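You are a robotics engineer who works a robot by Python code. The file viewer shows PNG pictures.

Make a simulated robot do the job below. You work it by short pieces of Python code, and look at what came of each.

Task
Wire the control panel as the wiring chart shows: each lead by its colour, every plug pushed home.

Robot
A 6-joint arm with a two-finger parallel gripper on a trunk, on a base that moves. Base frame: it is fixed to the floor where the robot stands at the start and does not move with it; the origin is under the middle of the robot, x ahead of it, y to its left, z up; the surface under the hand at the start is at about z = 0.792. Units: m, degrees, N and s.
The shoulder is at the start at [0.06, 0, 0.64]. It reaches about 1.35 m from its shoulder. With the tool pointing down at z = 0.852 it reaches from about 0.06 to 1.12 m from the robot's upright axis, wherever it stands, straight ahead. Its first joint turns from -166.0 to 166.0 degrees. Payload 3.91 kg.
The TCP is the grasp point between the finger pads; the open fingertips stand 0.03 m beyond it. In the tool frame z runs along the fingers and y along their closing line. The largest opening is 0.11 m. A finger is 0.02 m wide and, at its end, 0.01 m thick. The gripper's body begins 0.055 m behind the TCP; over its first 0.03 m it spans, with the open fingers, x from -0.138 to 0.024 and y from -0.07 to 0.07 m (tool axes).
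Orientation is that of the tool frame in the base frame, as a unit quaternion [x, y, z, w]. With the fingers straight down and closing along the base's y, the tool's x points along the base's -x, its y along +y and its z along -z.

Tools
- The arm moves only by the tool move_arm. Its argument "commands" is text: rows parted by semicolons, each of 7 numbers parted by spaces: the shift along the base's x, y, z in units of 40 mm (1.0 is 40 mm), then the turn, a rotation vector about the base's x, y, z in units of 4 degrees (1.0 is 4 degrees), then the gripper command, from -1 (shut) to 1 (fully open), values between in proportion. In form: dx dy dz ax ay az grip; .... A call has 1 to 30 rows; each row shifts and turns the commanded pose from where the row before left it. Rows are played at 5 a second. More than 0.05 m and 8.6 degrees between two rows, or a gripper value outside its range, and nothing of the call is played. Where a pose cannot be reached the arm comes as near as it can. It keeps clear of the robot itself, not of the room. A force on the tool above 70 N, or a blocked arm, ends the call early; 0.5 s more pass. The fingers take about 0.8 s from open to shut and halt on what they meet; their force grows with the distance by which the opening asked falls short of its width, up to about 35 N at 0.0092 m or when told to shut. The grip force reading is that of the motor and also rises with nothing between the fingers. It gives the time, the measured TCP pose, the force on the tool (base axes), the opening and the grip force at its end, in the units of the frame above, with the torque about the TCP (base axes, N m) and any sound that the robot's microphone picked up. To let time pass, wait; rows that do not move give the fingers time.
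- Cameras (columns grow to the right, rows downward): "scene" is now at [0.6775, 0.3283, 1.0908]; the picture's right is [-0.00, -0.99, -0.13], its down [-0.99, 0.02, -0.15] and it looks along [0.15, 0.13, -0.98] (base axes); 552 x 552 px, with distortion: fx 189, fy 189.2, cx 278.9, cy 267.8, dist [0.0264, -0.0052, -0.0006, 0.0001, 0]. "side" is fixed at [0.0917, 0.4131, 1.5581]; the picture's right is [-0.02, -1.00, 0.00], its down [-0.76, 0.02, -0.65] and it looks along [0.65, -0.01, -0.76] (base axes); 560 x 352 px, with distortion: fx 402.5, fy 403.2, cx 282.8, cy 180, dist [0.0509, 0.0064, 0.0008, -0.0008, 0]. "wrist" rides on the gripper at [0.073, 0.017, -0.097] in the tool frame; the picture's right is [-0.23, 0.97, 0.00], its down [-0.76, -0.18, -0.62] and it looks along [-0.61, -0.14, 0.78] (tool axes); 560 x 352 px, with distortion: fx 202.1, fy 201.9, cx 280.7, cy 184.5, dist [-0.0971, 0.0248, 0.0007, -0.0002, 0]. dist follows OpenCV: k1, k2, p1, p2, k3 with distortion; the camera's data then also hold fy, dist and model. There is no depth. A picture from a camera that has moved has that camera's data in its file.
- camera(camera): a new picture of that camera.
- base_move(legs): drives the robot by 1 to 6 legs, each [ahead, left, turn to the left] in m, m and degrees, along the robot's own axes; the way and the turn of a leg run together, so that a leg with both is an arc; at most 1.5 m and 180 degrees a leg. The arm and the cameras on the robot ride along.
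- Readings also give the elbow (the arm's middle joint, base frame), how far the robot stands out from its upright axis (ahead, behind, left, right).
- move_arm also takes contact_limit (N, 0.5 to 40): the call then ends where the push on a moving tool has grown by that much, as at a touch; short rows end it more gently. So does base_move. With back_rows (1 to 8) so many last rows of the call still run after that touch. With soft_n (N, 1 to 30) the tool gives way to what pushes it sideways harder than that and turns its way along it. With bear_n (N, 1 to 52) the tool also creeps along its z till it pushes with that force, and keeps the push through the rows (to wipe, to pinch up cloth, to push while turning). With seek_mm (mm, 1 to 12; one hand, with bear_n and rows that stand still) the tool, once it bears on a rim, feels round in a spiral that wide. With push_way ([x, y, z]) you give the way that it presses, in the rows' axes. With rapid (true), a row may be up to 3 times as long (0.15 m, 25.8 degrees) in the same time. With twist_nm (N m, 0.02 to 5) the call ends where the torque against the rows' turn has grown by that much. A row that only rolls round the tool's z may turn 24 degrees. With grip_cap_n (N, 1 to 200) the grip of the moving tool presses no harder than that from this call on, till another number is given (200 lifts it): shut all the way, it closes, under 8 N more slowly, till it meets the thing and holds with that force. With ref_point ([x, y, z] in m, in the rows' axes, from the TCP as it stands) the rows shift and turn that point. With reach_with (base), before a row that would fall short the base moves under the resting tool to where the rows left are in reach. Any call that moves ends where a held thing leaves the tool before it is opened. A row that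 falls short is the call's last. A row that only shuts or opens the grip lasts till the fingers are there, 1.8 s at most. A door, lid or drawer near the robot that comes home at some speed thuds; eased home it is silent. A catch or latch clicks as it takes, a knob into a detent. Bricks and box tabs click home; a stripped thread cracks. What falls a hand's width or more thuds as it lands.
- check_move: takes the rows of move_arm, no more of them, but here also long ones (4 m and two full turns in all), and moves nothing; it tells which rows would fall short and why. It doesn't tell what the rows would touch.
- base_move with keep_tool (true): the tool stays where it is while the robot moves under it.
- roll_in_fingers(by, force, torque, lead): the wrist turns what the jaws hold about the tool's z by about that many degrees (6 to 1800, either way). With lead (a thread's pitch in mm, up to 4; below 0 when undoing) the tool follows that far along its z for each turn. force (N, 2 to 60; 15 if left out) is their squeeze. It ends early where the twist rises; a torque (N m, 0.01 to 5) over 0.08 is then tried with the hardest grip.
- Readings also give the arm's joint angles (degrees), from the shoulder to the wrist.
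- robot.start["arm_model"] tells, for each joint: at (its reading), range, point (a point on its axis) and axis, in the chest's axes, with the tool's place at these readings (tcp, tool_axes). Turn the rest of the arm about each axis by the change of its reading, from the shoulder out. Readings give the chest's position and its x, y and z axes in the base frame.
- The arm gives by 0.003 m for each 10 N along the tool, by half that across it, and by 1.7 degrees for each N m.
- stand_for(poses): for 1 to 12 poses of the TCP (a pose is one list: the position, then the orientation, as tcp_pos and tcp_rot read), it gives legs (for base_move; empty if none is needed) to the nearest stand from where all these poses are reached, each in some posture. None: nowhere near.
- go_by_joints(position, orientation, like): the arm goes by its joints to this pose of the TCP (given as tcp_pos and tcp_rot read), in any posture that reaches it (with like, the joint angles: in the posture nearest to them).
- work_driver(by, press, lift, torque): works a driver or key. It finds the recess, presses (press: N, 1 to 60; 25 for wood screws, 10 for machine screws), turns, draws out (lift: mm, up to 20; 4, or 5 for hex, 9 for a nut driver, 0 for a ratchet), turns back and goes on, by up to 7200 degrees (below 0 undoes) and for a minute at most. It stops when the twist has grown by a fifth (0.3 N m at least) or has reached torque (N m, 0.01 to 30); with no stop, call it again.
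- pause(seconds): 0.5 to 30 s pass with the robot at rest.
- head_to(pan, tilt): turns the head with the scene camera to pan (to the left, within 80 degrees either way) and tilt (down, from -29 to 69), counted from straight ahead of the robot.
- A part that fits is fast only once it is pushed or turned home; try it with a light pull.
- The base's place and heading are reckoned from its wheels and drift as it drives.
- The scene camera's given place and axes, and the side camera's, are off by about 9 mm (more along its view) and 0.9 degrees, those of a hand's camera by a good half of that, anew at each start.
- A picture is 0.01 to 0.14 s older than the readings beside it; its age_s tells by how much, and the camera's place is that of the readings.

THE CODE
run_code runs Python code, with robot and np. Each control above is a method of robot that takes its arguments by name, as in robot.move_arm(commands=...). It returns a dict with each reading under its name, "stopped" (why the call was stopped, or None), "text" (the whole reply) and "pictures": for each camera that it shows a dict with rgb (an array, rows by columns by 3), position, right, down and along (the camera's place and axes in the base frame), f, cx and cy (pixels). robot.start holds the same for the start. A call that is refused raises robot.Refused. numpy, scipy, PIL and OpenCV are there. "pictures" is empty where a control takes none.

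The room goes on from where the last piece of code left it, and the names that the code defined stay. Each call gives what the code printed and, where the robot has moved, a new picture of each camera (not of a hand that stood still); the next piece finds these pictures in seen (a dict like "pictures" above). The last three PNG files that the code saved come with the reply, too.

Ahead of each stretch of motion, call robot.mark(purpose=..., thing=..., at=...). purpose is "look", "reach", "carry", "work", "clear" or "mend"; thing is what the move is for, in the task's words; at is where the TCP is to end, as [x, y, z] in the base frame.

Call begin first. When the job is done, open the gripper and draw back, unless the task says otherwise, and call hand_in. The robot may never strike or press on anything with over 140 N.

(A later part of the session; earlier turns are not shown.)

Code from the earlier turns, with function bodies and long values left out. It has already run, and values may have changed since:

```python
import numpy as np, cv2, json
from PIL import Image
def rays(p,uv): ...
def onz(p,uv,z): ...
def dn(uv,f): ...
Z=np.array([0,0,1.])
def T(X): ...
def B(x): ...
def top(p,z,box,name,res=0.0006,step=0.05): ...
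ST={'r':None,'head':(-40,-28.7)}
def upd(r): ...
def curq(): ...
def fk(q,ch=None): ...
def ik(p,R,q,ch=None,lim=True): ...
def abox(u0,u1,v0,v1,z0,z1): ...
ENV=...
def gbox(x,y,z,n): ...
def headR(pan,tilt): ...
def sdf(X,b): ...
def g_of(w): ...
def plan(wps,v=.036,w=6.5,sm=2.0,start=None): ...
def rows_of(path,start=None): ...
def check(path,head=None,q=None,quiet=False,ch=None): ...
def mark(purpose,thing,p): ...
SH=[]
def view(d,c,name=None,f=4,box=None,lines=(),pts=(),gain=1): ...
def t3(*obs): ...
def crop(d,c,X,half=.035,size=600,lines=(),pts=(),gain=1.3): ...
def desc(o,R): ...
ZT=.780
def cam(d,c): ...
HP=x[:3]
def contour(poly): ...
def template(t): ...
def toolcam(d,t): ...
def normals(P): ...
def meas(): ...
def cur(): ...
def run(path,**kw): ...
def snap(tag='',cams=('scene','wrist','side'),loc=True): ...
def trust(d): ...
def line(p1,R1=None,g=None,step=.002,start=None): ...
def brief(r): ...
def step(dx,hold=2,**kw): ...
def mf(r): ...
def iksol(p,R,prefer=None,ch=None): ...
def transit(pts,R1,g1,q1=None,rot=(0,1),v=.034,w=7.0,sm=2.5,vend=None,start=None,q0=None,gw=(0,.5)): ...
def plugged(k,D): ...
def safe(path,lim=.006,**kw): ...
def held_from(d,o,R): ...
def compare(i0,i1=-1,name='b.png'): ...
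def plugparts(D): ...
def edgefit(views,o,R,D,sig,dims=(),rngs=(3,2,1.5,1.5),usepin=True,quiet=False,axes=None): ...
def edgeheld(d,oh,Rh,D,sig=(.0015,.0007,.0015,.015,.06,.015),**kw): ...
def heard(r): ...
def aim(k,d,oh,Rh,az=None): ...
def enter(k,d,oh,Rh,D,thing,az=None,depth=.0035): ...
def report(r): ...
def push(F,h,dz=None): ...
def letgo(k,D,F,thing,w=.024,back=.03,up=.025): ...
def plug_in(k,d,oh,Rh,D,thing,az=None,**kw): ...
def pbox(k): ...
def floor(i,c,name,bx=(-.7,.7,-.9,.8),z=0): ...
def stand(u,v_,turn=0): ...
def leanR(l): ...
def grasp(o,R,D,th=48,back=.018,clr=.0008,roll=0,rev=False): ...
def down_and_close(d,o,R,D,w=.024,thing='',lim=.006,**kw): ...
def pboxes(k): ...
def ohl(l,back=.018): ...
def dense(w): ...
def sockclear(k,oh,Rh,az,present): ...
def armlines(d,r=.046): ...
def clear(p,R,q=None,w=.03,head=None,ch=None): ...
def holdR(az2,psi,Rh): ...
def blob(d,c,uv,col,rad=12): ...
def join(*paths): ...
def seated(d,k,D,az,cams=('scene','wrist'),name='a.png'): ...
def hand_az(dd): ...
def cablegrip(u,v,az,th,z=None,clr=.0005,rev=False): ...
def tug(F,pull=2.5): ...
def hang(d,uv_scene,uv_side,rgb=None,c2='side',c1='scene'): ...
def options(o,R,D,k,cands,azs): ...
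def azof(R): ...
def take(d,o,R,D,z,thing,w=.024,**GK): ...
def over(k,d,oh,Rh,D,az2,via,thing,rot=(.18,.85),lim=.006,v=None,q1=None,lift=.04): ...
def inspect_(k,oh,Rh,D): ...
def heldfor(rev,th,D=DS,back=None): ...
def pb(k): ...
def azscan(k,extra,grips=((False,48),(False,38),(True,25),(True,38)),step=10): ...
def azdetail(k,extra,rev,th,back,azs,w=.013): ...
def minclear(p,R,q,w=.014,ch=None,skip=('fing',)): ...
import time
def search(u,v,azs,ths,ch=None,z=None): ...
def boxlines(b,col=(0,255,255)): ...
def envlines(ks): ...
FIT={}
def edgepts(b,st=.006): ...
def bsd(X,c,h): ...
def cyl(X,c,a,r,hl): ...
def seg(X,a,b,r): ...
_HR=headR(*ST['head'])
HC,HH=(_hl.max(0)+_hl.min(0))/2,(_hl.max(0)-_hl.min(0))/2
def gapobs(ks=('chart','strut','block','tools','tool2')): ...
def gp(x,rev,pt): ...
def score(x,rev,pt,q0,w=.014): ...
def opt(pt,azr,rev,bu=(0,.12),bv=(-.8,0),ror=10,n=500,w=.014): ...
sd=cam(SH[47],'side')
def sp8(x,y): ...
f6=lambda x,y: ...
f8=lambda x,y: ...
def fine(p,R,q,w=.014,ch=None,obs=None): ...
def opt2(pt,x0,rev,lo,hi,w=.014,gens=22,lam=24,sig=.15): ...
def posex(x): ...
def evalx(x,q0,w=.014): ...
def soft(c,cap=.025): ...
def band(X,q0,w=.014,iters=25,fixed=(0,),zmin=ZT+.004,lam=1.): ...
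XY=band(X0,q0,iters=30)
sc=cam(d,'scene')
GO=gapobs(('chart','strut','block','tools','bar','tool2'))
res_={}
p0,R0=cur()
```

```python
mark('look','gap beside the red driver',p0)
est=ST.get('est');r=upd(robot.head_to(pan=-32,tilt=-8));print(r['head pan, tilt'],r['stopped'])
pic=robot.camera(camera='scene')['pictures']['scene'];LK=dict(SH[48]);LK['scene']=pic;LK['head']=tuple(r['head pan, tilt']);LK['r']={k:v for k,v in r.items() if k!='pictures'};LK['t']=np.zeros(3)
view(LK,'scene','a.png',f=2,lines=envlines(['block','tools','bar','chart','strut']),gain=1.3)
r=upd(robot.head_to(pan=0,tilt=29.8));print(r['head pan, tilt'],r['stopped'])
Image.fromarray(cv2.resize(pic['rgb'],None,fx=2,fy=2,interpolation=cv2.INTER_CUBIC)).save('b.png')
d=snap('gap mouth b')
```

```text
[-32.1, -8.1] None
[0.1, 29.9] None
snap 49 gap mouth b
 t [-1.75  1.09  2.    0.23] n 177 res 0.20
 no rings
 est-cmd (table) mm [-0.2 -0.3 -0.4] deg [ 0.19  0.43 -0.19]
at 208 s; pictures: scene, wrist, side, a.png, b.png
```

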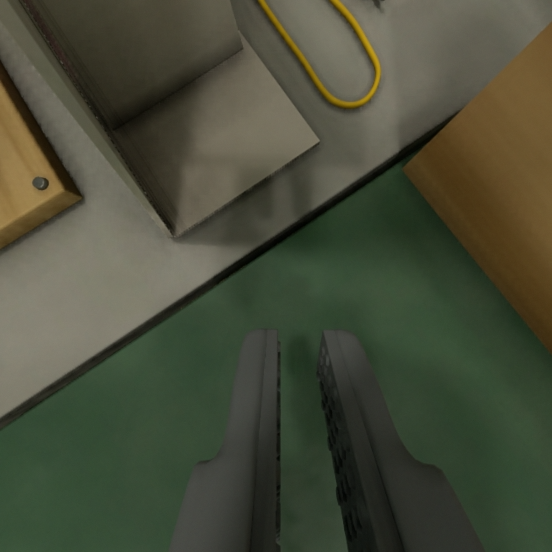

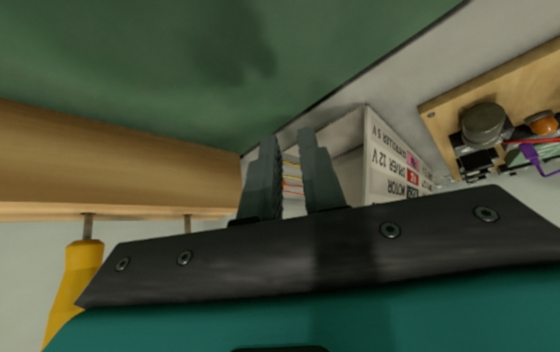

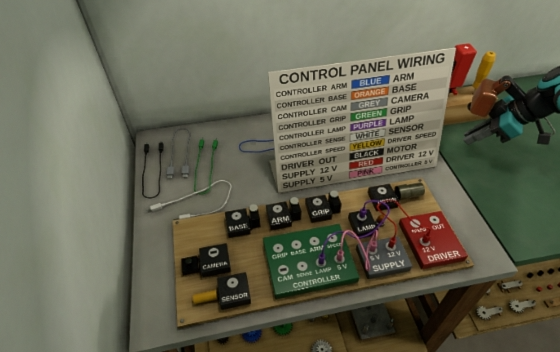

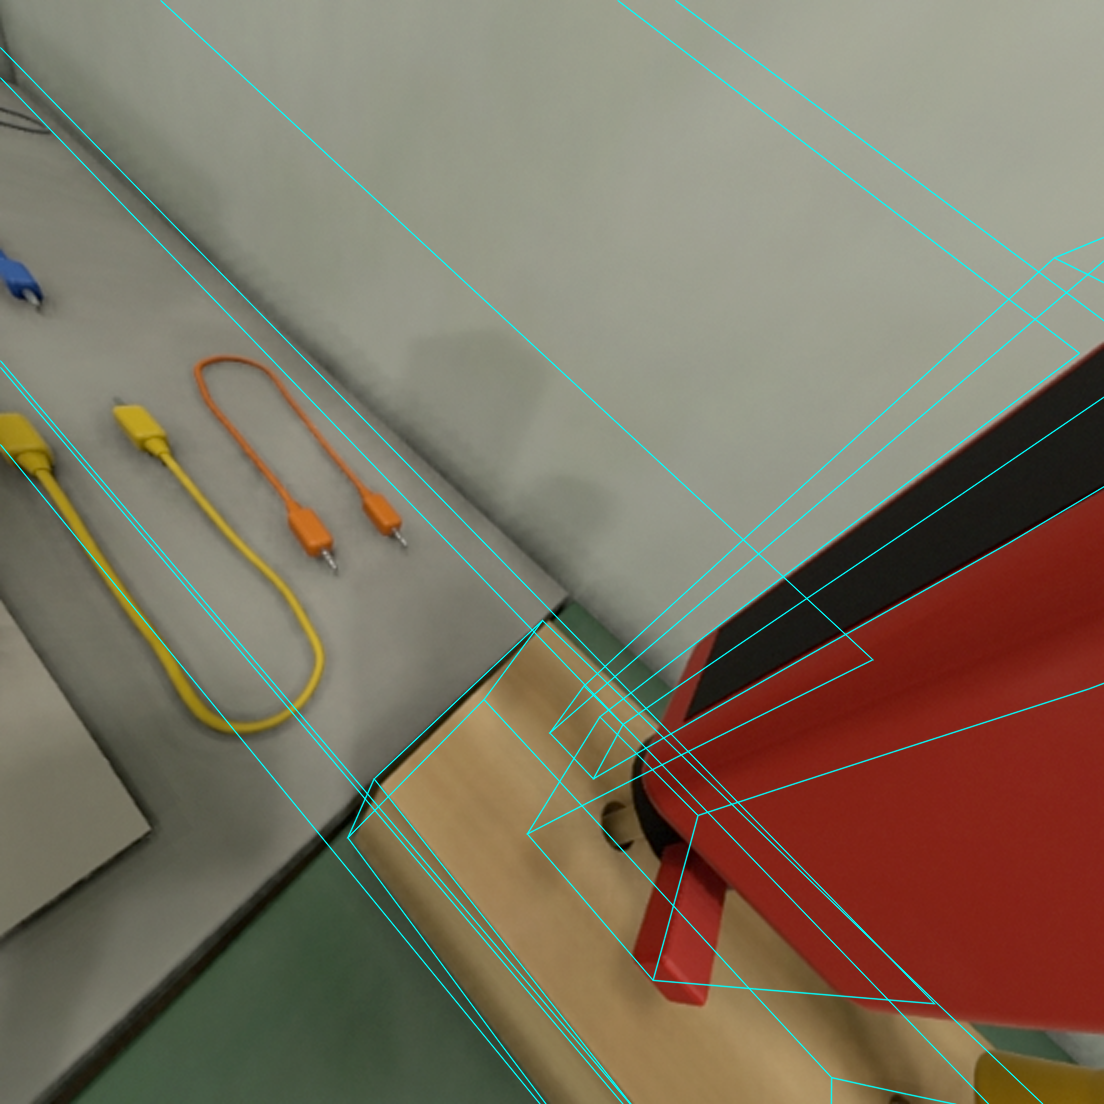

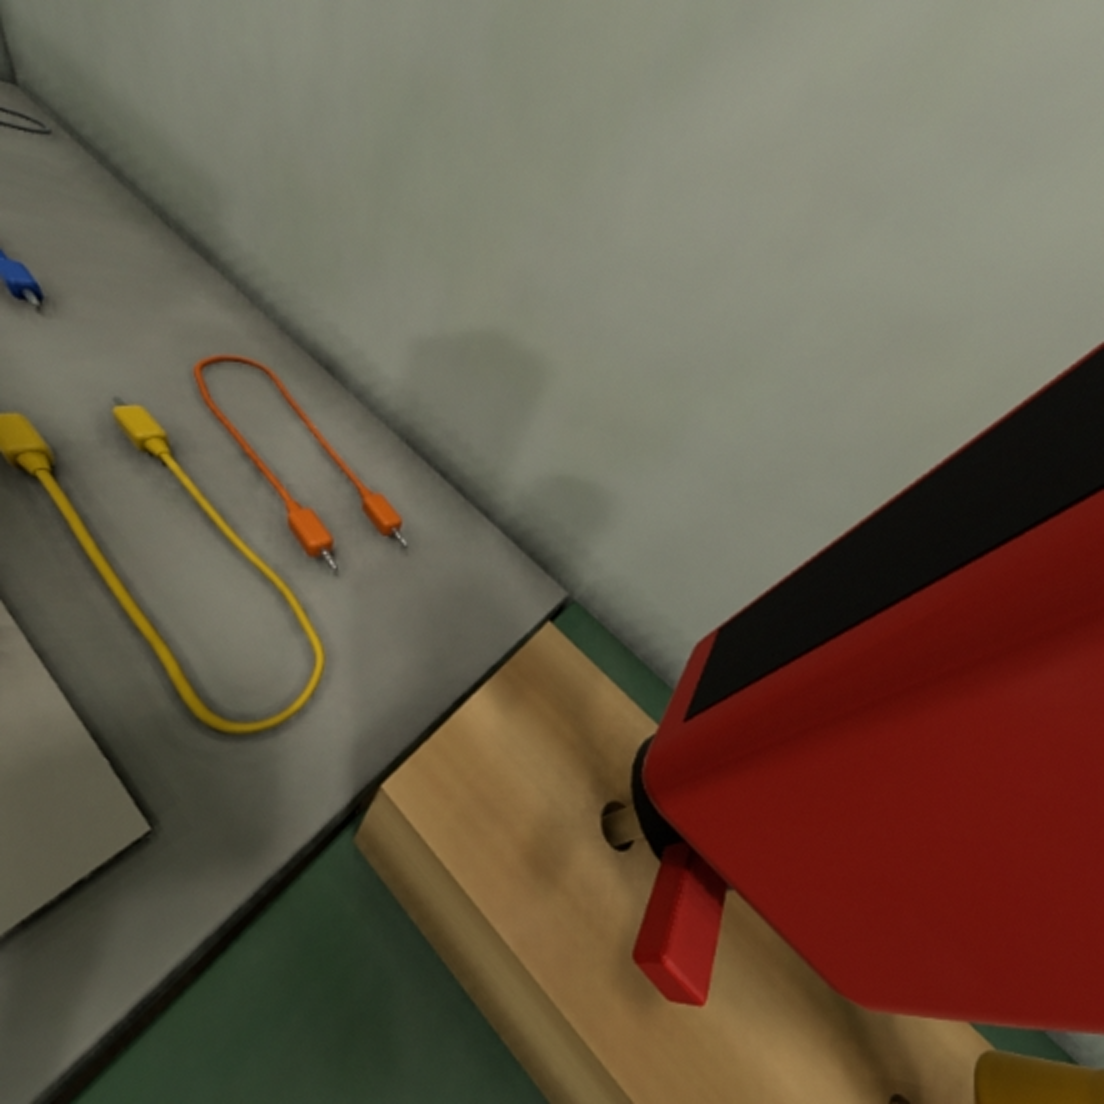

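```python
lk=cam(LK,'scene');f2=lambda x,y:dn((x,y),2)
print('bar end',t3((sd,sp8(1084,510)),(lk,f2(670,978))))
print('hole',T(onz(lk,f2(620,826),.849)),'blk TL',T(onz(lk,f2(383,787),.849)),T(onz(lk,f2(549,622),.849)))
print('body low FR',t3((sd,sp8(1132,452)),(lk,f2(868,1005))))
for px in ((686,720),(717,630),(1100,488),(1100,348)):
    r_=T(rays(lk,np.array([f2(*px)]))[0]);o_=T(lk['position']);print(px,[np.round(o_+r_*(v_-o_[1])/r_[1],3) for v_ in(-.228,-.232)])
top(lk,ZT+.0057,(.90,1.06,-.16,.12),'a.png',res=.0003,step=.01)
```

```text
bar end (array([ 0.9328, -0.2487,  0.887 ]), [array([ 0.8, -0.1]), array([-4.6, -7.9])])
hole [[ 0.9633 -0.25    0.849 ]] blk TL [[ 0.9279 -0.1974  0.849 ]] [[ 0.9976 -0.1968  0.849 ]]
body low FR (array([ 0.9401, -0.263 ,  0.9044]), [array([ 0.7, -0.6]), array([-11. ,  -4.7])])
(686, 720) [array([ 0.948, -0.228,  0.913]), array([ 0.956, -0.232,  0.904])]
(717, 630) [array([ 0.974, -0.228,  0.912]), array([ 0.987, -0.232,  0.903])]
(1100, 488) [array([ 0.947, -0.228,  0.961]), array([ 0.955, -0.232,  0.961])]
(1100, 348) [array([ 0.973, -0.228,  0.971]), array([ 0.986, -0.232,  0.973])]
at 208 s; pictures: a.png
```

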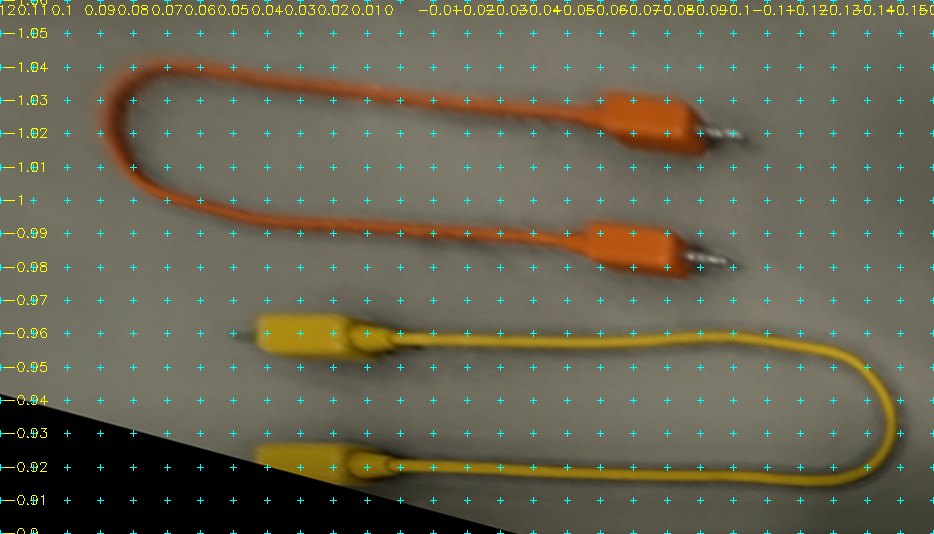

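```python
ENV['tools']=abox(.941,.984,-.270,-.229,.893,1.002);ENV['bar']=abox(.928,.95,-.256,-.243,.878,.896);ENV['nose']=abox(.948,.978,-.265,-.235,.85,.895)
ENV['block']=abox(.9275,.997,-.385,-.1955,.776,.849)
GO=gapobs(('chart','strut','block','tools','bar','nose','tool2'))
for nm,pt,azr in (('y near',(.917,-.122),(55,115)),('y near2',(.918,-.108),(55,115)),('y corner',(.9195,-.132),(80,135))):
    print(nm)
    for az0,th0 in ((azr[0]+12,32),(azr[0]+28,28)):res_[nm,az0]=opt2(pt,(az0,th0,0,0,0),False,(azr[0],0,-4,0,0),(azr[1],55,4,1e-5,1e-5),gens=14,sig=.1,lam=20)
print('orange')
for pt in ((.981,-.094),(.984,-.083)):
    opt2(pt,(58,45,-5,0,0),False,(35,0,-10,0,0),(110,55,10,1e-5,1e-5),gens=14,sig=.1,lam=20,w=.016)
```

```text
y near
nor 6 [72.64 26.02  1.49  0.    0.  ] [  2.  29.  80.  27.  72. -95.] {'body': '7 block', 'flange': '10 tools', 'wrist': '7 tools', 'head': '6 strut', 'fore': '8 chart'}
nor 5 [77.24 30.86 -3.1   0.    0.  ] [   3.   29.   82.   33.   71. -104.] {'body': '6 block', 'flange': '14 tools', 'wrist': '11 tools', 'head': '5 strut'}
y near2
nor 8 [69.75 30.    3.6   0.    0.  ] [  2.  29.  81.  32.  72. -93.] {'body': '9 block', 'flange': '11 tools', 'wrist': '8 tools', 'head': '8 strut', 'fore': '8 chart'}
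nor 8 [68.3  30.91  2.87  0.    0.  ] [  2.  29.  82.  33.  71. -93.] {'body': '8 block', 'flange': '15 tools', 'wrist': '12 chart', 'head': '8 strut', 'fore': '8 chart!'}
y corner
nor 6 [80.56 26.82 -3.74  0.    0.  ] [   3.   29.   81.   29.   71. -105.] {'body': '6 block', 'flange': '7 tools', 'wrist': '6 tools', 'head': '7 strut'}
nor 6 [80.   26.9  -3.87  0.    0.  ] [   3.   29.   81.   29.   71. -105.] {'body': '6 block', 'flange': '8 tools', 'wrist': '7 tools', 'head': '6 strut'}
orange
nor 9 [ 62.58  43.21 -10.     0.     0.  ] [   3.   29.   85.   50.   57. -105.] {'body': '10 block', 'flange': '11 tools', 'wrist': '11 tools', 'wcam': '19 block', 'fore': '9 chart'}
nor 8 [ 61.96  47.33 -10.     0.     0.  ] [   3.   30.   85.   55.   57. -109.] {'body': '10 block', 'flange': '8 block', 'wrist': '10 tools', 'wcam': '17 block', 'fore': '8 chart'}
at 208 s; pictures: none, as the robot has not moved
```

```python
q0=np.array([2,29,82,33,71,-93.]);t0=time.time()
xa=np.array([.918,-.108,ZT,69,30.5,3]);xb=XY[11].copy()
def resample(X,n):
    X=np.array(X);s_=np.r_[0,np.cumsum(np.linalg.norm(np.diff(X[:,:3],axis=0),axis=1))];t=np.linspace(0,s_[-1],n);return np.c_[[np.interp(t,s_,X[:,j]) for j in range(6)]].T
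X0=resample([xa,[.916,-.112,.79,68,31,3],[.908,-.128,.80,66,33,4]]+list(XY[3:12]),20)
XY2=band(X0,q0,iters=45,w=.012,lam=.7);print(time.time()-t0)
```

```text
[ 0.918 -0.108  0.78 ] [69. 30.  3.] 7 {'body': '9 block', 'wrist': '11 tools', 'head': '8 strut', 'fore': '7 chart!'}
[ 0.92  -0.109  0.791] [67. 32.  3.] 10 {'body': '10 block', 'flange': '13 tools', 'wrist': '12 tools', 'head': '11 strut', 'fore': '12 chart!'}
[ 0.918 -0.114  0.795] [66. 31.  3.] 9 {'body': '9 tools', 'flange': '14 tools', 'wrist': '13 chart', 'head': '12 strut', 'fore': '14 chart!'}
[ 0.912 -0.124  0.796] [64. 33.  4.] 5 {'body': '5 tools'}
[ 0.91  -0.131  0.8  ] [63. 35.  3.] 4 {'body': '4 bar'}
[ 0.898 -0.146  0.799] [62. 38.  3.] 6 {'body': '6 bar'}
[ 0.892 -0.156  0.799] [61. 39.  3.] 8 {'body': '8 bar'}
[ 0.884 -0.165  0.801] [59. 39.  4.] 10 {'body': '10 chart', 'head': '13 chart'}
[ 0.876 -0.172  0.8  ] [58. 39.  5.] 12 {'body': '12 bar', 'head': '13 chart'}
[ 0.871 -0.179  0.802] [58. 38.  6.] 13 {'body': '13 bar', 'head': '14 chart'}
[ 0.868 -0.188  0.804] [58. 38.  6.] 15 {'body': '15 bar', 'head': '16 chart'}
[ 0.864 -0.195  0.807] [58. 39.  7.] 19 {'body': '19 bar', 'head': '19 chart'}
[ 0.858 -0.201  0.81 ] [58. 39.  6.] 20 {'body': '24 bar', 'head': '20 chart'}
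[ 0.853 -0.207  0.813] [58. 38.  6.] 21 {'head': '21 chart'}
[ 0.847 -0.213  0.817] [58. 38.  5.] 21 {'head': '21 chart'}
[ 0.84  -0.218  0.819] [58. 37.  4.] 24 {'head': '24 chart'}
[ 0.833 -0.223  0.822] [58. 37.  3.] 27 {}
[ 0.825 -0.228  0.824] [57. 36.  2.] 32 {}
[ 0.818 -0.234  0.826] [57. 36.  1.] 39 {}
[ 0.811 -0.241  0.827] [56. 35.  1.] 47 {}
31.896063804626465
at 208 s; pictures: none, as the robot has not moved
```

```python
def toolbox(s,x,y,z,col=(0,255,255)):
    b=(np.array([sum(x),sum(y),sum(z)])/2,np.eye(3),np.array([x[1]-x[0],y[1]-y[0],z[1]-z[0]])/2);c,R,h=b;L=[]
    for i in range(3):
        j,k=(i+1)%3,(i+2)%3
        for s1 in(1,-1):
            for s2 in(1,-1):
                e=np.zeros((2,3));e[:,i]=[-h[i],h[i]];e[:,j]=s1*h[j];e[:,k]=s2*h[k];L.append((s['p']+(c+e)@s['R'].T,col))
    return L
ims=[]
for i in (40,10,25,8,49,47):
    s=SH[i];ims.append(crop(s,'side',s['p']-.085*s['R'][:,2],.11,500,toolbox(s,(-.024,.024),(-.061,.061),(-.115,-.055)),gain=1.5))
Image.fromarray(np.vstack([np.hstack(ims[:3]),np.hstack(ims[3:])])).save('a.png')
s=SH[49];view(s,'wrist','b.png',f=2,lines=toolbox(s,(-.024,.024),(-.061,.061),(-.07,-.055)),gain=1.5)
```

```text
at 208 s; pictures: a.png, b.png
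```

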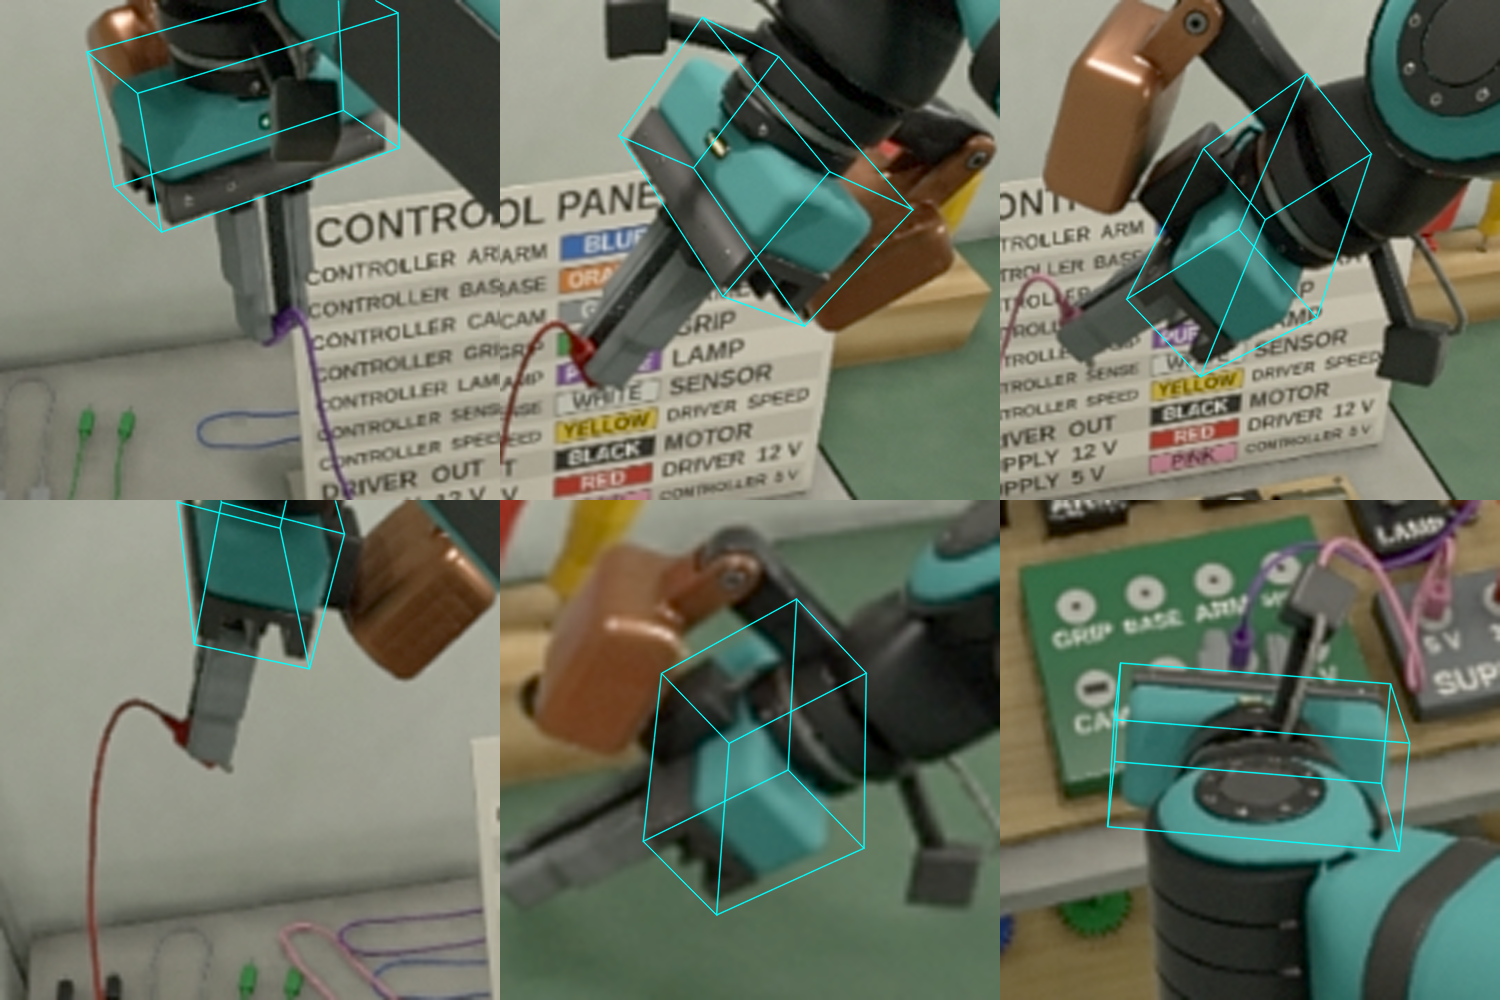

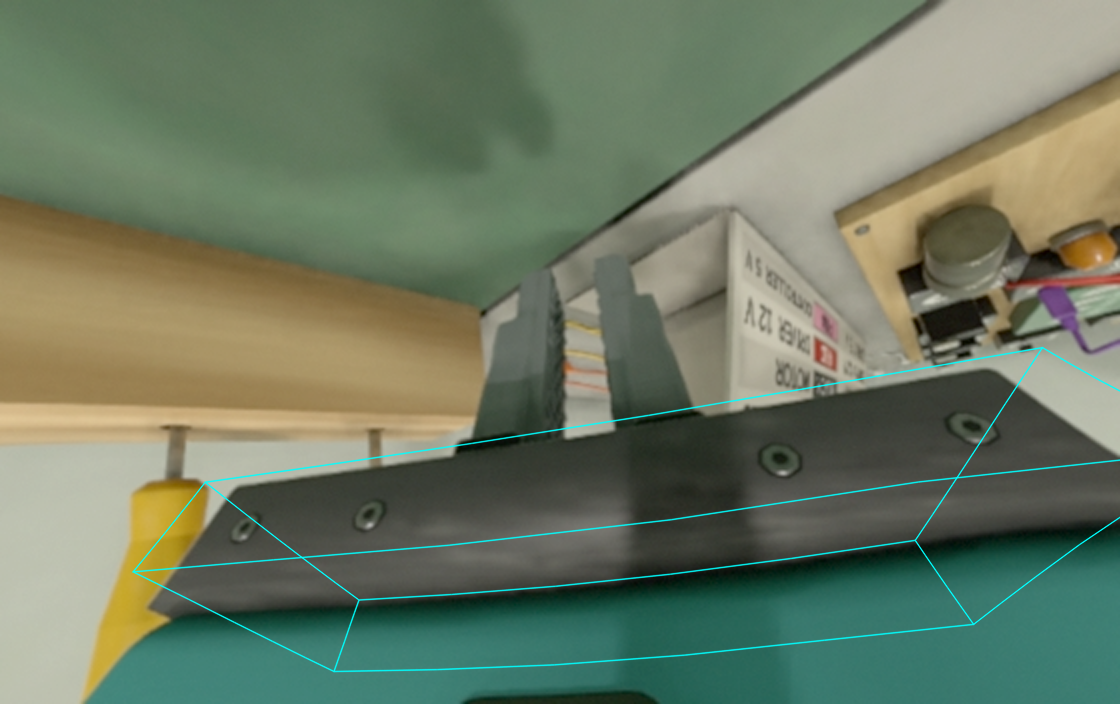

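```python
def _fine0(p,R,q,w=.014,ch=None,obs=None):
    X,N=obs or GO;k=np.linalg.norm(X-p,axis=1)<.42;X=X[k];N=N[k];Y=(X-p)@R;_,_,pts,axs=fk(q,ch);f=pts[3]-pts[4];f/=np.linalg.norm(f)
    D={'fing':np.minimum(bsd(Y,np.array([0,0,-.026]),np.array([.01,w/2+.017,.029])),bsd(Y,np.array([0,0,.015]),np.array([.01,w/2+.011,.015]))),
       'body':bsd(Y,np.array([0,0,-.0775]),np.array([.024,.058,.0225])),'flange':np.minimum(cyl(Y,np.array([0,0,-.152]),np.array([0,0,1.]),.041,.025),cyl(Y,np.array([0,0,-.115]),np.array([0,0,1.]),.036,.015)),
       'wrist':cyl(X,pts[4],axs[4],.042,.048),'wcam':np.minimum(seg(Y,np.array([.081,.018,-.108]),np.array([.083,.018,-.11]),.019),seg(Y,np.array([.04,.01,-.13]),np.array([.078,.018,-.118]),.012)),
       'head':bsd((Y-HP)@_HR,HC,HH),'neck':seg(Y,np.array([-.04,0,-.145]),HP,.018),'fore':seg(X,pts[4]+.075*f,pts[3],.046)}
    out={k:(float(v.min()),N[v.argmin()]) for k,v in D.items()}
    for k,(P,r_) in HP2.items():
        Xt=T(p+P@R.T)
        for n in ('table','table2','wallB','chart','block','tools','strut'):
            dd=float(sdf(Xt,ENV[n]).min()-r_)
            if dd<out[k][0]:out[k]=(dd,n)
    return out
HP2={'body':(gbox((-.024,.024),(-.058,.058),(-.1,-.055),(3,2,3)),0),'head':(HP+(HC+gbox((-1,1),(-1,1),(-1,1),(3,2,3))*HH)@_HR.T,0),'wcam':(np.array([[.081,.018,-.108]]),.018)}
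GO=gapobs(('chart','strut','block','tools','bar','nose','tool2'));t0=time.time()
b=opt2((.918,-.11),(68,32,2,0,0),False,(55,0,-4,0,0),(115,55,4,1e-5,1e-5),gens=12,sig=.06,lam=20)
XY2[0]=np.r_[.918,-.11,ZT,b[1][:3]]
XY2=band(resample(XY2,20),q0,iters=50,w=.012,lam=.7);print(time.time()-t0)
```

```text
nor 8 [68.96 30.3   2.65  0.    0.  ] [  2.  29.  82.  32.  71. -93.] {'body': '8 block', 'flange': '15 tools', 'wrist': '12 tools', 'head': '8 strut', 'fore': '8 chart!'}
[ 0.918 -0.11   0.78 ] [69. 30.  3.] 8 {'body': '8 block', 'wrist': '12 tools', 'head': '8 strut', 'fore': '8 chart!'}
[ 0.921 -0.115  0.794] [67. 31.  2.] 10 {'body': '10 block', 'flange': '15 tools', 'wrist': '13 tools', 'head': '12 strut', 'fore': '15 chart!'}
[ 0.919 -0.118  0.798] [66. 32.  2.] 12 {'body': '12 tools', 'wrist': '15 chart', 'head': '13 strut'}
[ 0.913 -0.126  0.798] [63. 33.  2.] 10 {'body': '10 tools', 'head': '13 strut'}
[ 0.909 -0.13   0.8  ] [63. 34.  3.] 9 {'body': '9 tools'}
[ 0.903 -0.139  0.8  ] [62. 37.  3.] 8 {'body': '8 chart'}
[ 0.896 -0.149  0.799] [61. 38.  3.] 10 {'body': '10 bar'}
[ 0.889 -0.159  0.797] [60. 38.  4.] 11 {'body': '11 bar', 'head': '16 chart'}
[ 0.883 -0.166  0.799] [59. 39.  5.] 13 {'body': '13 chart', 'head': '15 chart'}
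[ 0.876 -0.174  0.799] [58. 40.  5.] 14 {'body': '14 bar', 'head': '15 chart'}
[ 0.871 -0.182  0.802] [58. 40.  6.] 15 {'body': '15 bar', 'head': '17 chart'}
[ 0.866 -0.19   0.804] [58. 40.  7.] 19 {'body': '19 bar', 'head': '19 chart'}
[ 0.861 -0.198  0.807] [58. 39.  7.] 21 {'body': '24 bar', 'head': '21 chart'}
[ 0.856 -0.205  0.811] [58. 39.  6.] 22 {'head': '22 chart'}
[ 0.85  -0.211  0.815] [58. 38.  5.] 21 {'head': '21 chart'}
[ 0.842 -0.217  0.817] [58. 38.  4.] 22 {'head': '22 chart'}
[ 0.834 -0.222  0.82 ] [58. 37.  3.] 26 {}
[ 0.826 -0.228  0.823] [58. 37.  2.] 33 {}
[ 0.818 -0.234  0.826] [57. 36.  1.] 39 {}
[ 0.811 -0.241  0.827] [56. 35.  1.] 47 {}
31.533233165740967
at 208 s; pictures: none, as the robot has not moved
```

```python
trust(d)
def smooth(X):
    X=np.array(X);Y=X.copy();Y[1:-1]=(X[:-2]+2*X[1:-1]+X[2:])/4;return Y
XS=smooth(XY2);XS[1]=XY2[1]
path=[posex(x)+(g_of(.012),) for x in XS[18:0:-1]]
q=curq();m=[]
for p_,R_,g_ in path:q,e=ik(p_,R_,q);m.append(round(min(v[0] for v in fine(p_,R_,q,.012).values())*1000))
print(m, robot.check_move(commands='; '.join(rows_of(path)))['text'][:100])
mark('reach','yellow lead',posex(XY2[0])[0]);r=run(path+[path[-1]],contact_limit=4);d=snap('above yellow cable')
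print({k:'%.0f %s'%(a*1000,b) for k,(a,b) in fine(d['p'],d['R'],curq(),.012).items()})
top(cam(d,'scene'),ZT+.0016,(.89,1.0,-.16,-.04),'a.png',res=.00015,step=.01);top(cam(d,'wrist'),ZT+.0016,(.89,1.0,-.16,-.04),'b.png',res=.00015,step=.01)
```

```text
[39, 32, 26, 22, 21, 21, 20, 18, 15, 14, 13, 11, 9, 7, 8, 8, 11, 10] every row is in reach
t 216.2 tcpT [ 0.921  -0.1202  0.8262] F(T) [ 0.5 -0.4 -0.6] tq [0.01, -0.02, 0.0] w 0.0121 gf 0.0 stop: None
snap 50 above yellow cable
 t [-1.4   0.87  2.18  0.09] n 189 res 0.29
 no rings
 est-cmd (table) mm [1.  0.4 0.8] deg [-0.04 -0.41 -0.05]
{'fing': '35 block', 'body': '11 block', 'flange': '16 tools', 'wrist': '13 chart', 'wcam': '53 bar', 'head': '13 strut', 'neck': '43 chart', 'fore': '16 chart!'}
at 216 s; pictures: scene, wrist, side, a.png, b.png
```

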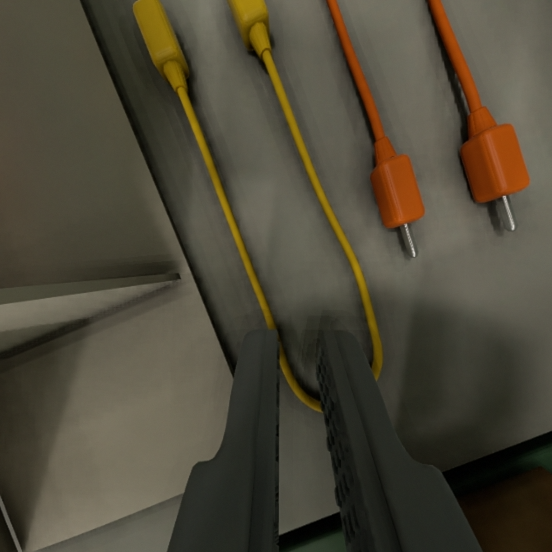

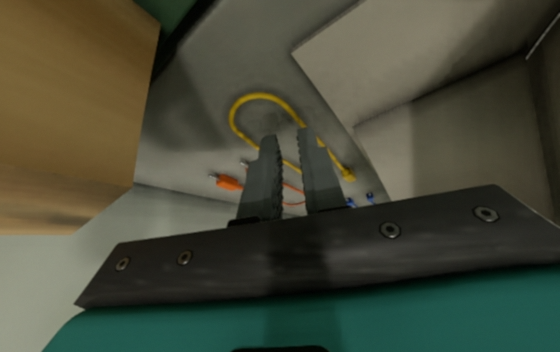

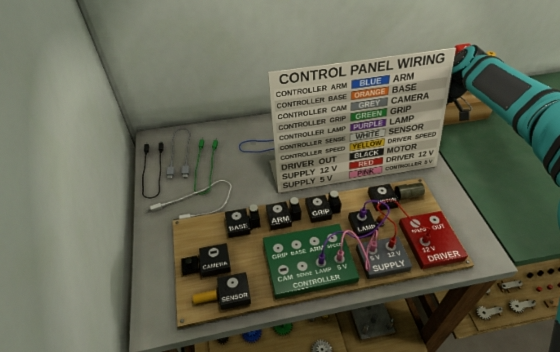

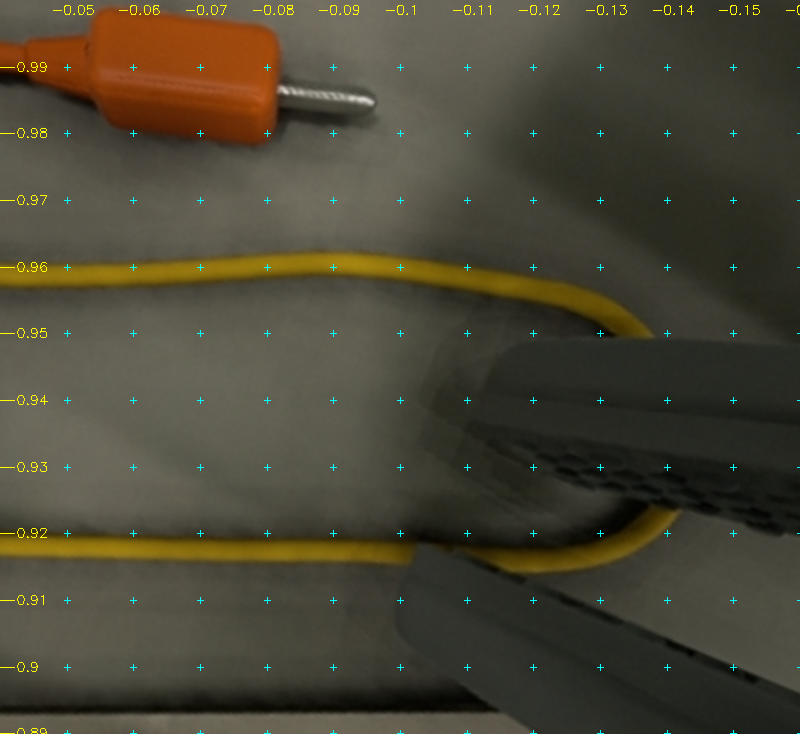

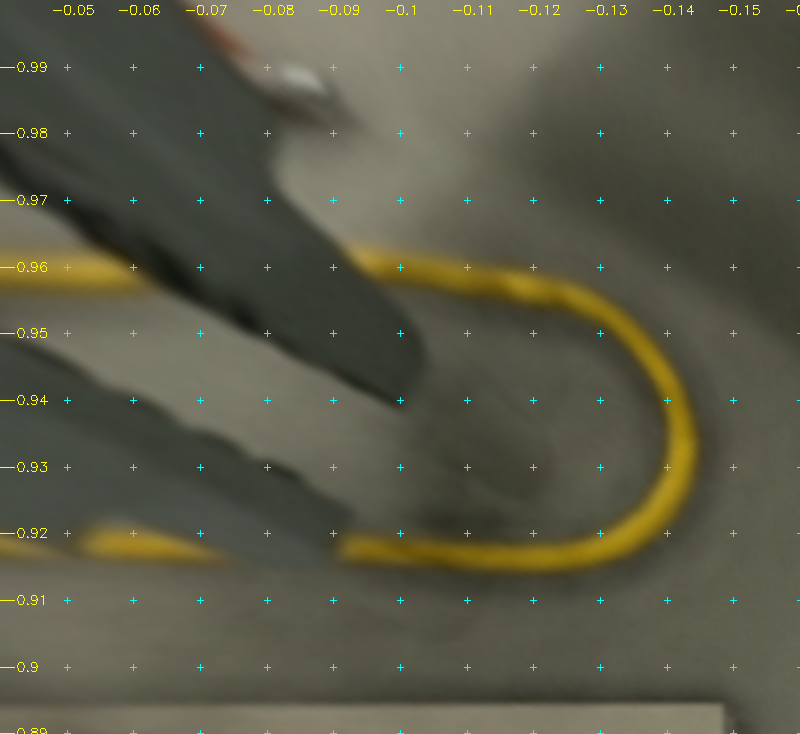

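```python
for nm in ('o1','o2'):
    o,R,D2=edgefit([(d,'scene'),(d,'wrist')],*FIT[nm],[.002,.002,.0002,.01,.01,.04],rngs=(4,3,2,1.5));desc(o,R);FIT[nm]=(o,R,D2)
trust(d);xa=XY2[0].copy();xa[:3]=[.9178,-.11,ZT-.0003];pg,Rg=posex(xa);w=.012
path=line(pg+.005*Z,Rg,step=.005);path+=line(pg,Rg,step=.0025,start=path[-1][:2])
q=curq();m=[]
for p_,R_,g_ in path:q,e=ik(p_,R_,q);m.append(round(min(v[0] for v in fine(p_,R_,q,.012).values())*1000))
print(m);r=run(path+[path[-1]]*3,contact_limit=5)
if not r['stopped']:
    r=run([(pg,Rg,-1)]*2);d=snap('yellow pinched')
    Image.fromarray(np.hstack([crop(d,c,B(xa[:3]),.03,600,gain=1.6) for c in ('scene','wrist')])).save('a.png')
```

```text
edge fit: moved mm [ 1.1 -2.1  0.2] deg [-0.2  0.4 -2.7] +- [0.  0.1 0.2] [0.6 0.4 0.4] {'scene': 178, 'wrist': 9} res 0.14 {}
 plug front [ 0.9834 -0.0814  0.7859] az -96.8 pitch -0.7 roll -0.3
 edge fit: moved mm [ 0.3 -2.   0.4] deg [-0.1  1.  -1.5] +- [0.  0.2 0.1] [0.6 0.4 0.5] {'scene': 199, 'wrist': 42} res 0.32 {}
 plug front [ 1.0205 -0.086   0.7861] az -97.5 pitch -1.0 roll -0.1
[10, 9, 7, 8, 8]
t 217.9 tcpT [ 0.9174 -0.1163  0.8106] F(T) [ 0.4 -0.1  4.1] tq [-0.01, -0.08, -0.07] w 0.0121 gf 0.3 stop: None
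    mean force: [0.1, -0.03, 2.56]
t 218.7 tcpT [ 0.9176 -0.1165  0.8104] F(T) [ 1.  -1.1  3. ] tq [0.02, -0.06, -0.05] w 0.0007 gf 35.1 stop: None
    mean force: [1.05, 0.1, 3.44]
snap 51 yellow pinched
 t [-1.14  0.79  2.31  0.3 ] n 191 res 0.39
 no rings
 est-cmd (table) mm [ 0.3 -0.9 -0.1] deg [ 0.18 -0.14 -0.04]
at 219 s; pictures: scene, wrist, side, a.png
```

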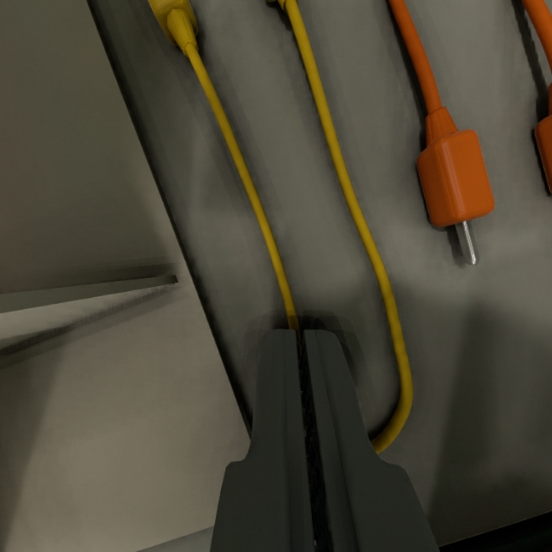

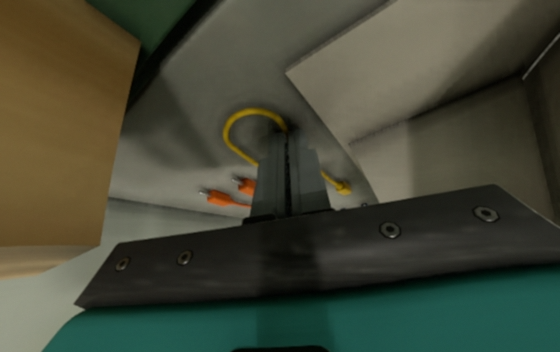

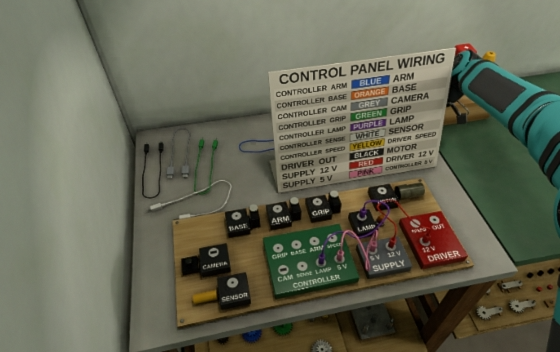

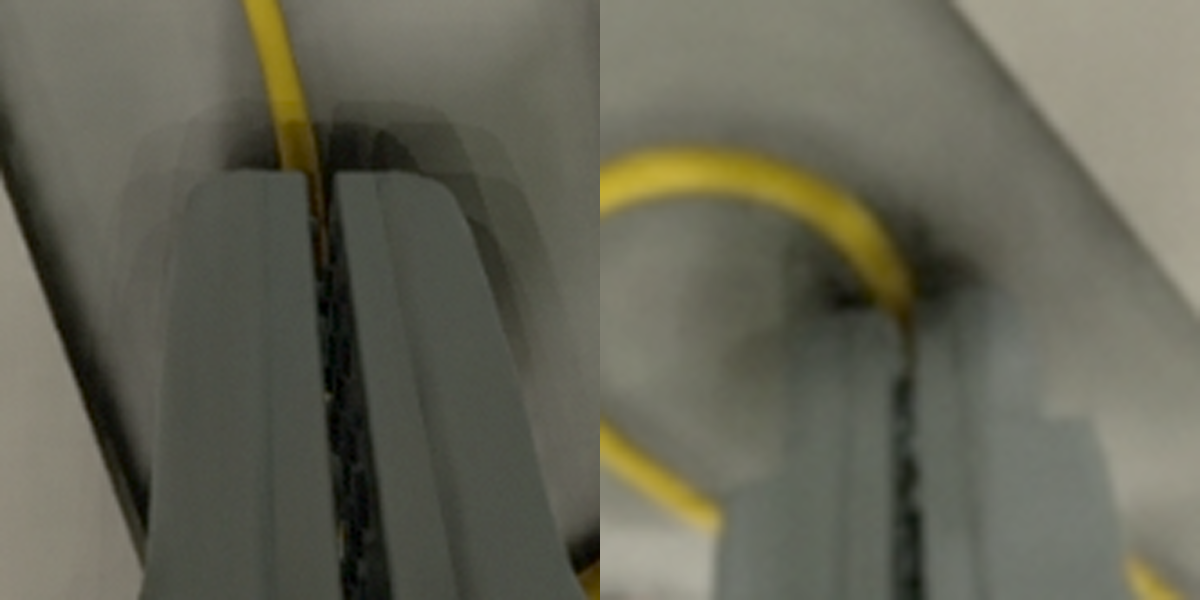

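```python
trust(d);p0,R0=cur()
path=line(p0+.006*Z,step=.003)+[posex(x)+(-1,) for x in XS[1:5]]
mark('carry','yellow lead',B([.56,-.30,.815]));r=run(path+[path[-1]],contact_limit=5);d=snap('yellow lifted')
```

```text
t 220.9 tcpT [ 0.906  -0.1387  0.8299] F(T) [-0.2 -0.7  0.5] tq [0.04, -0.03, 0.0] w 0.0006 gf 34.6 stop: None
snap 52 yellow lifted
 t [-1.16  1.09  2.26  0.29] n 195 res 0.62
 no rings
 est-cmd (table) mm [-0.1  0.1  0.2] deg [-0.31  0.27  0.3 ]
at 221 s; pictures: scene, wrist, side
```

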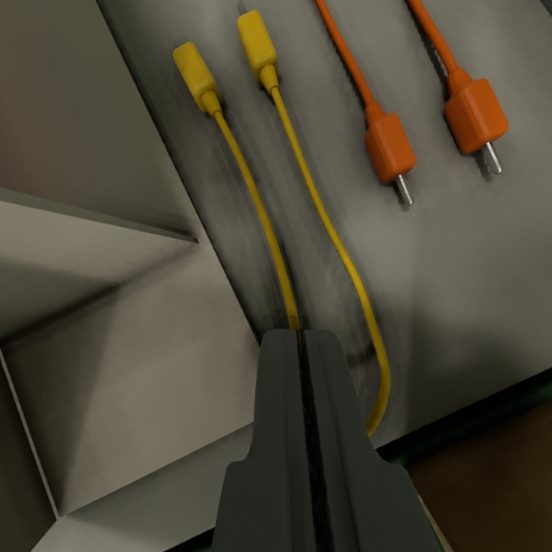

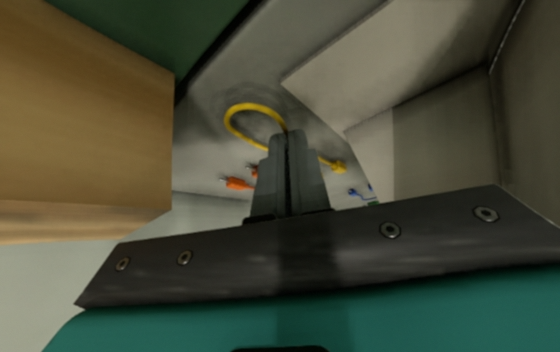

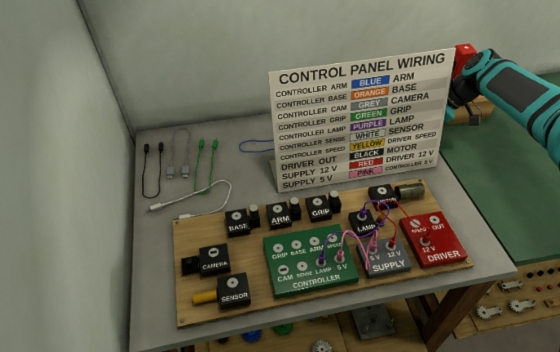

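```python
def finecheck(path,w=.012):
    q=curq();m=[]
    for p_,R_,g_ in path:
        q,e=ik(p_,R_,q);m.append(round(min(v[0] for v in fine(p_,R_,q,w).values())*1000) if np.linalg.norm(T(p_)[:2]-[.9,-.17])<.22 else 99)
    print(m);return min(m)
path=[posex(x)+(-1,) for x in XS[5:12]]
wps=[posex(x)+(-1,v_) for x,v_ in (([.858,-.225,.812,56,39,4],.014),([.852,-.28,.82,50,38,0],.02),([.82,-.315,.82,35,38,0],.022),([.75,-.315,.812,15,38,0],.026),([.60,-.305,.80,0,38,0],.028),([.565,-.305,.786,0,38,0],.016))]
path2=plan(wps,sm=2,start=path[-1][:2])
if finecheck(path+path2)>=7:
    check(path+path2)
    r=run(path,contact_limit=5)
    if not r['stopped']:
        r=run(path2+[path2[-1]]);d=snap('yellow out')
        top(cam(d,'side'),ZT+.004,(.50,.95,-.45,-.05),'a.png',res=.0006,step=.05)
        top(cam(d,'scene'),ZT+.004,(.50,.95,-.45,-.05),'b.png',res=.0006,step=.05)
```

```text
[7, 9, 11, 13, 14, 15, 18, 20, 23, 26, 25, 29, 39, 53, 68, 86, 84, 81, 79, 99, 99, 99, 99, 99, 99, 99, 99, 99]
28 rows; ikerr 0.0000 q end [ 27.  -6. 129.  43.  34. -70.] max dq [1. 3. 4. 2. 5. 4.] | J5 [34. 72.]
  clear: {'fing': '6 table2@27', 'body': '5 chart@0', 'flange': '30 tools@0', 'wrist': '30 tools@0', 'head': '15 chart@2', 'neck': '31 chart@1', 'fore': '44 tools@0'}
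t 224.7 tcpT [ 0.8622 -0.2017  0.8325] F(T) [ 0.6 -0.4  0.2] tq [-0.02, 0.01, -0.02] w 0.0006 gf 35.3 stop: None
t 229.3 tcpT [ 0.5525 -0.3044  0.8167] F(T) [ 0.6  0.1 -0.2] tq [0.0, -0.01, 0.0] w 0.0006 gf 35.0 stop: None
snap 53 yellow out
 t [-0.06  1.71  1.31  0.22] n 197 res 0.50
 no rings
 est-cmd (table) mm [-1.6  0.5 -0.7] deg [0.4  0.16 0.47]
at 229 s; pictures: scene, wrist, side, a.png, b.png
```

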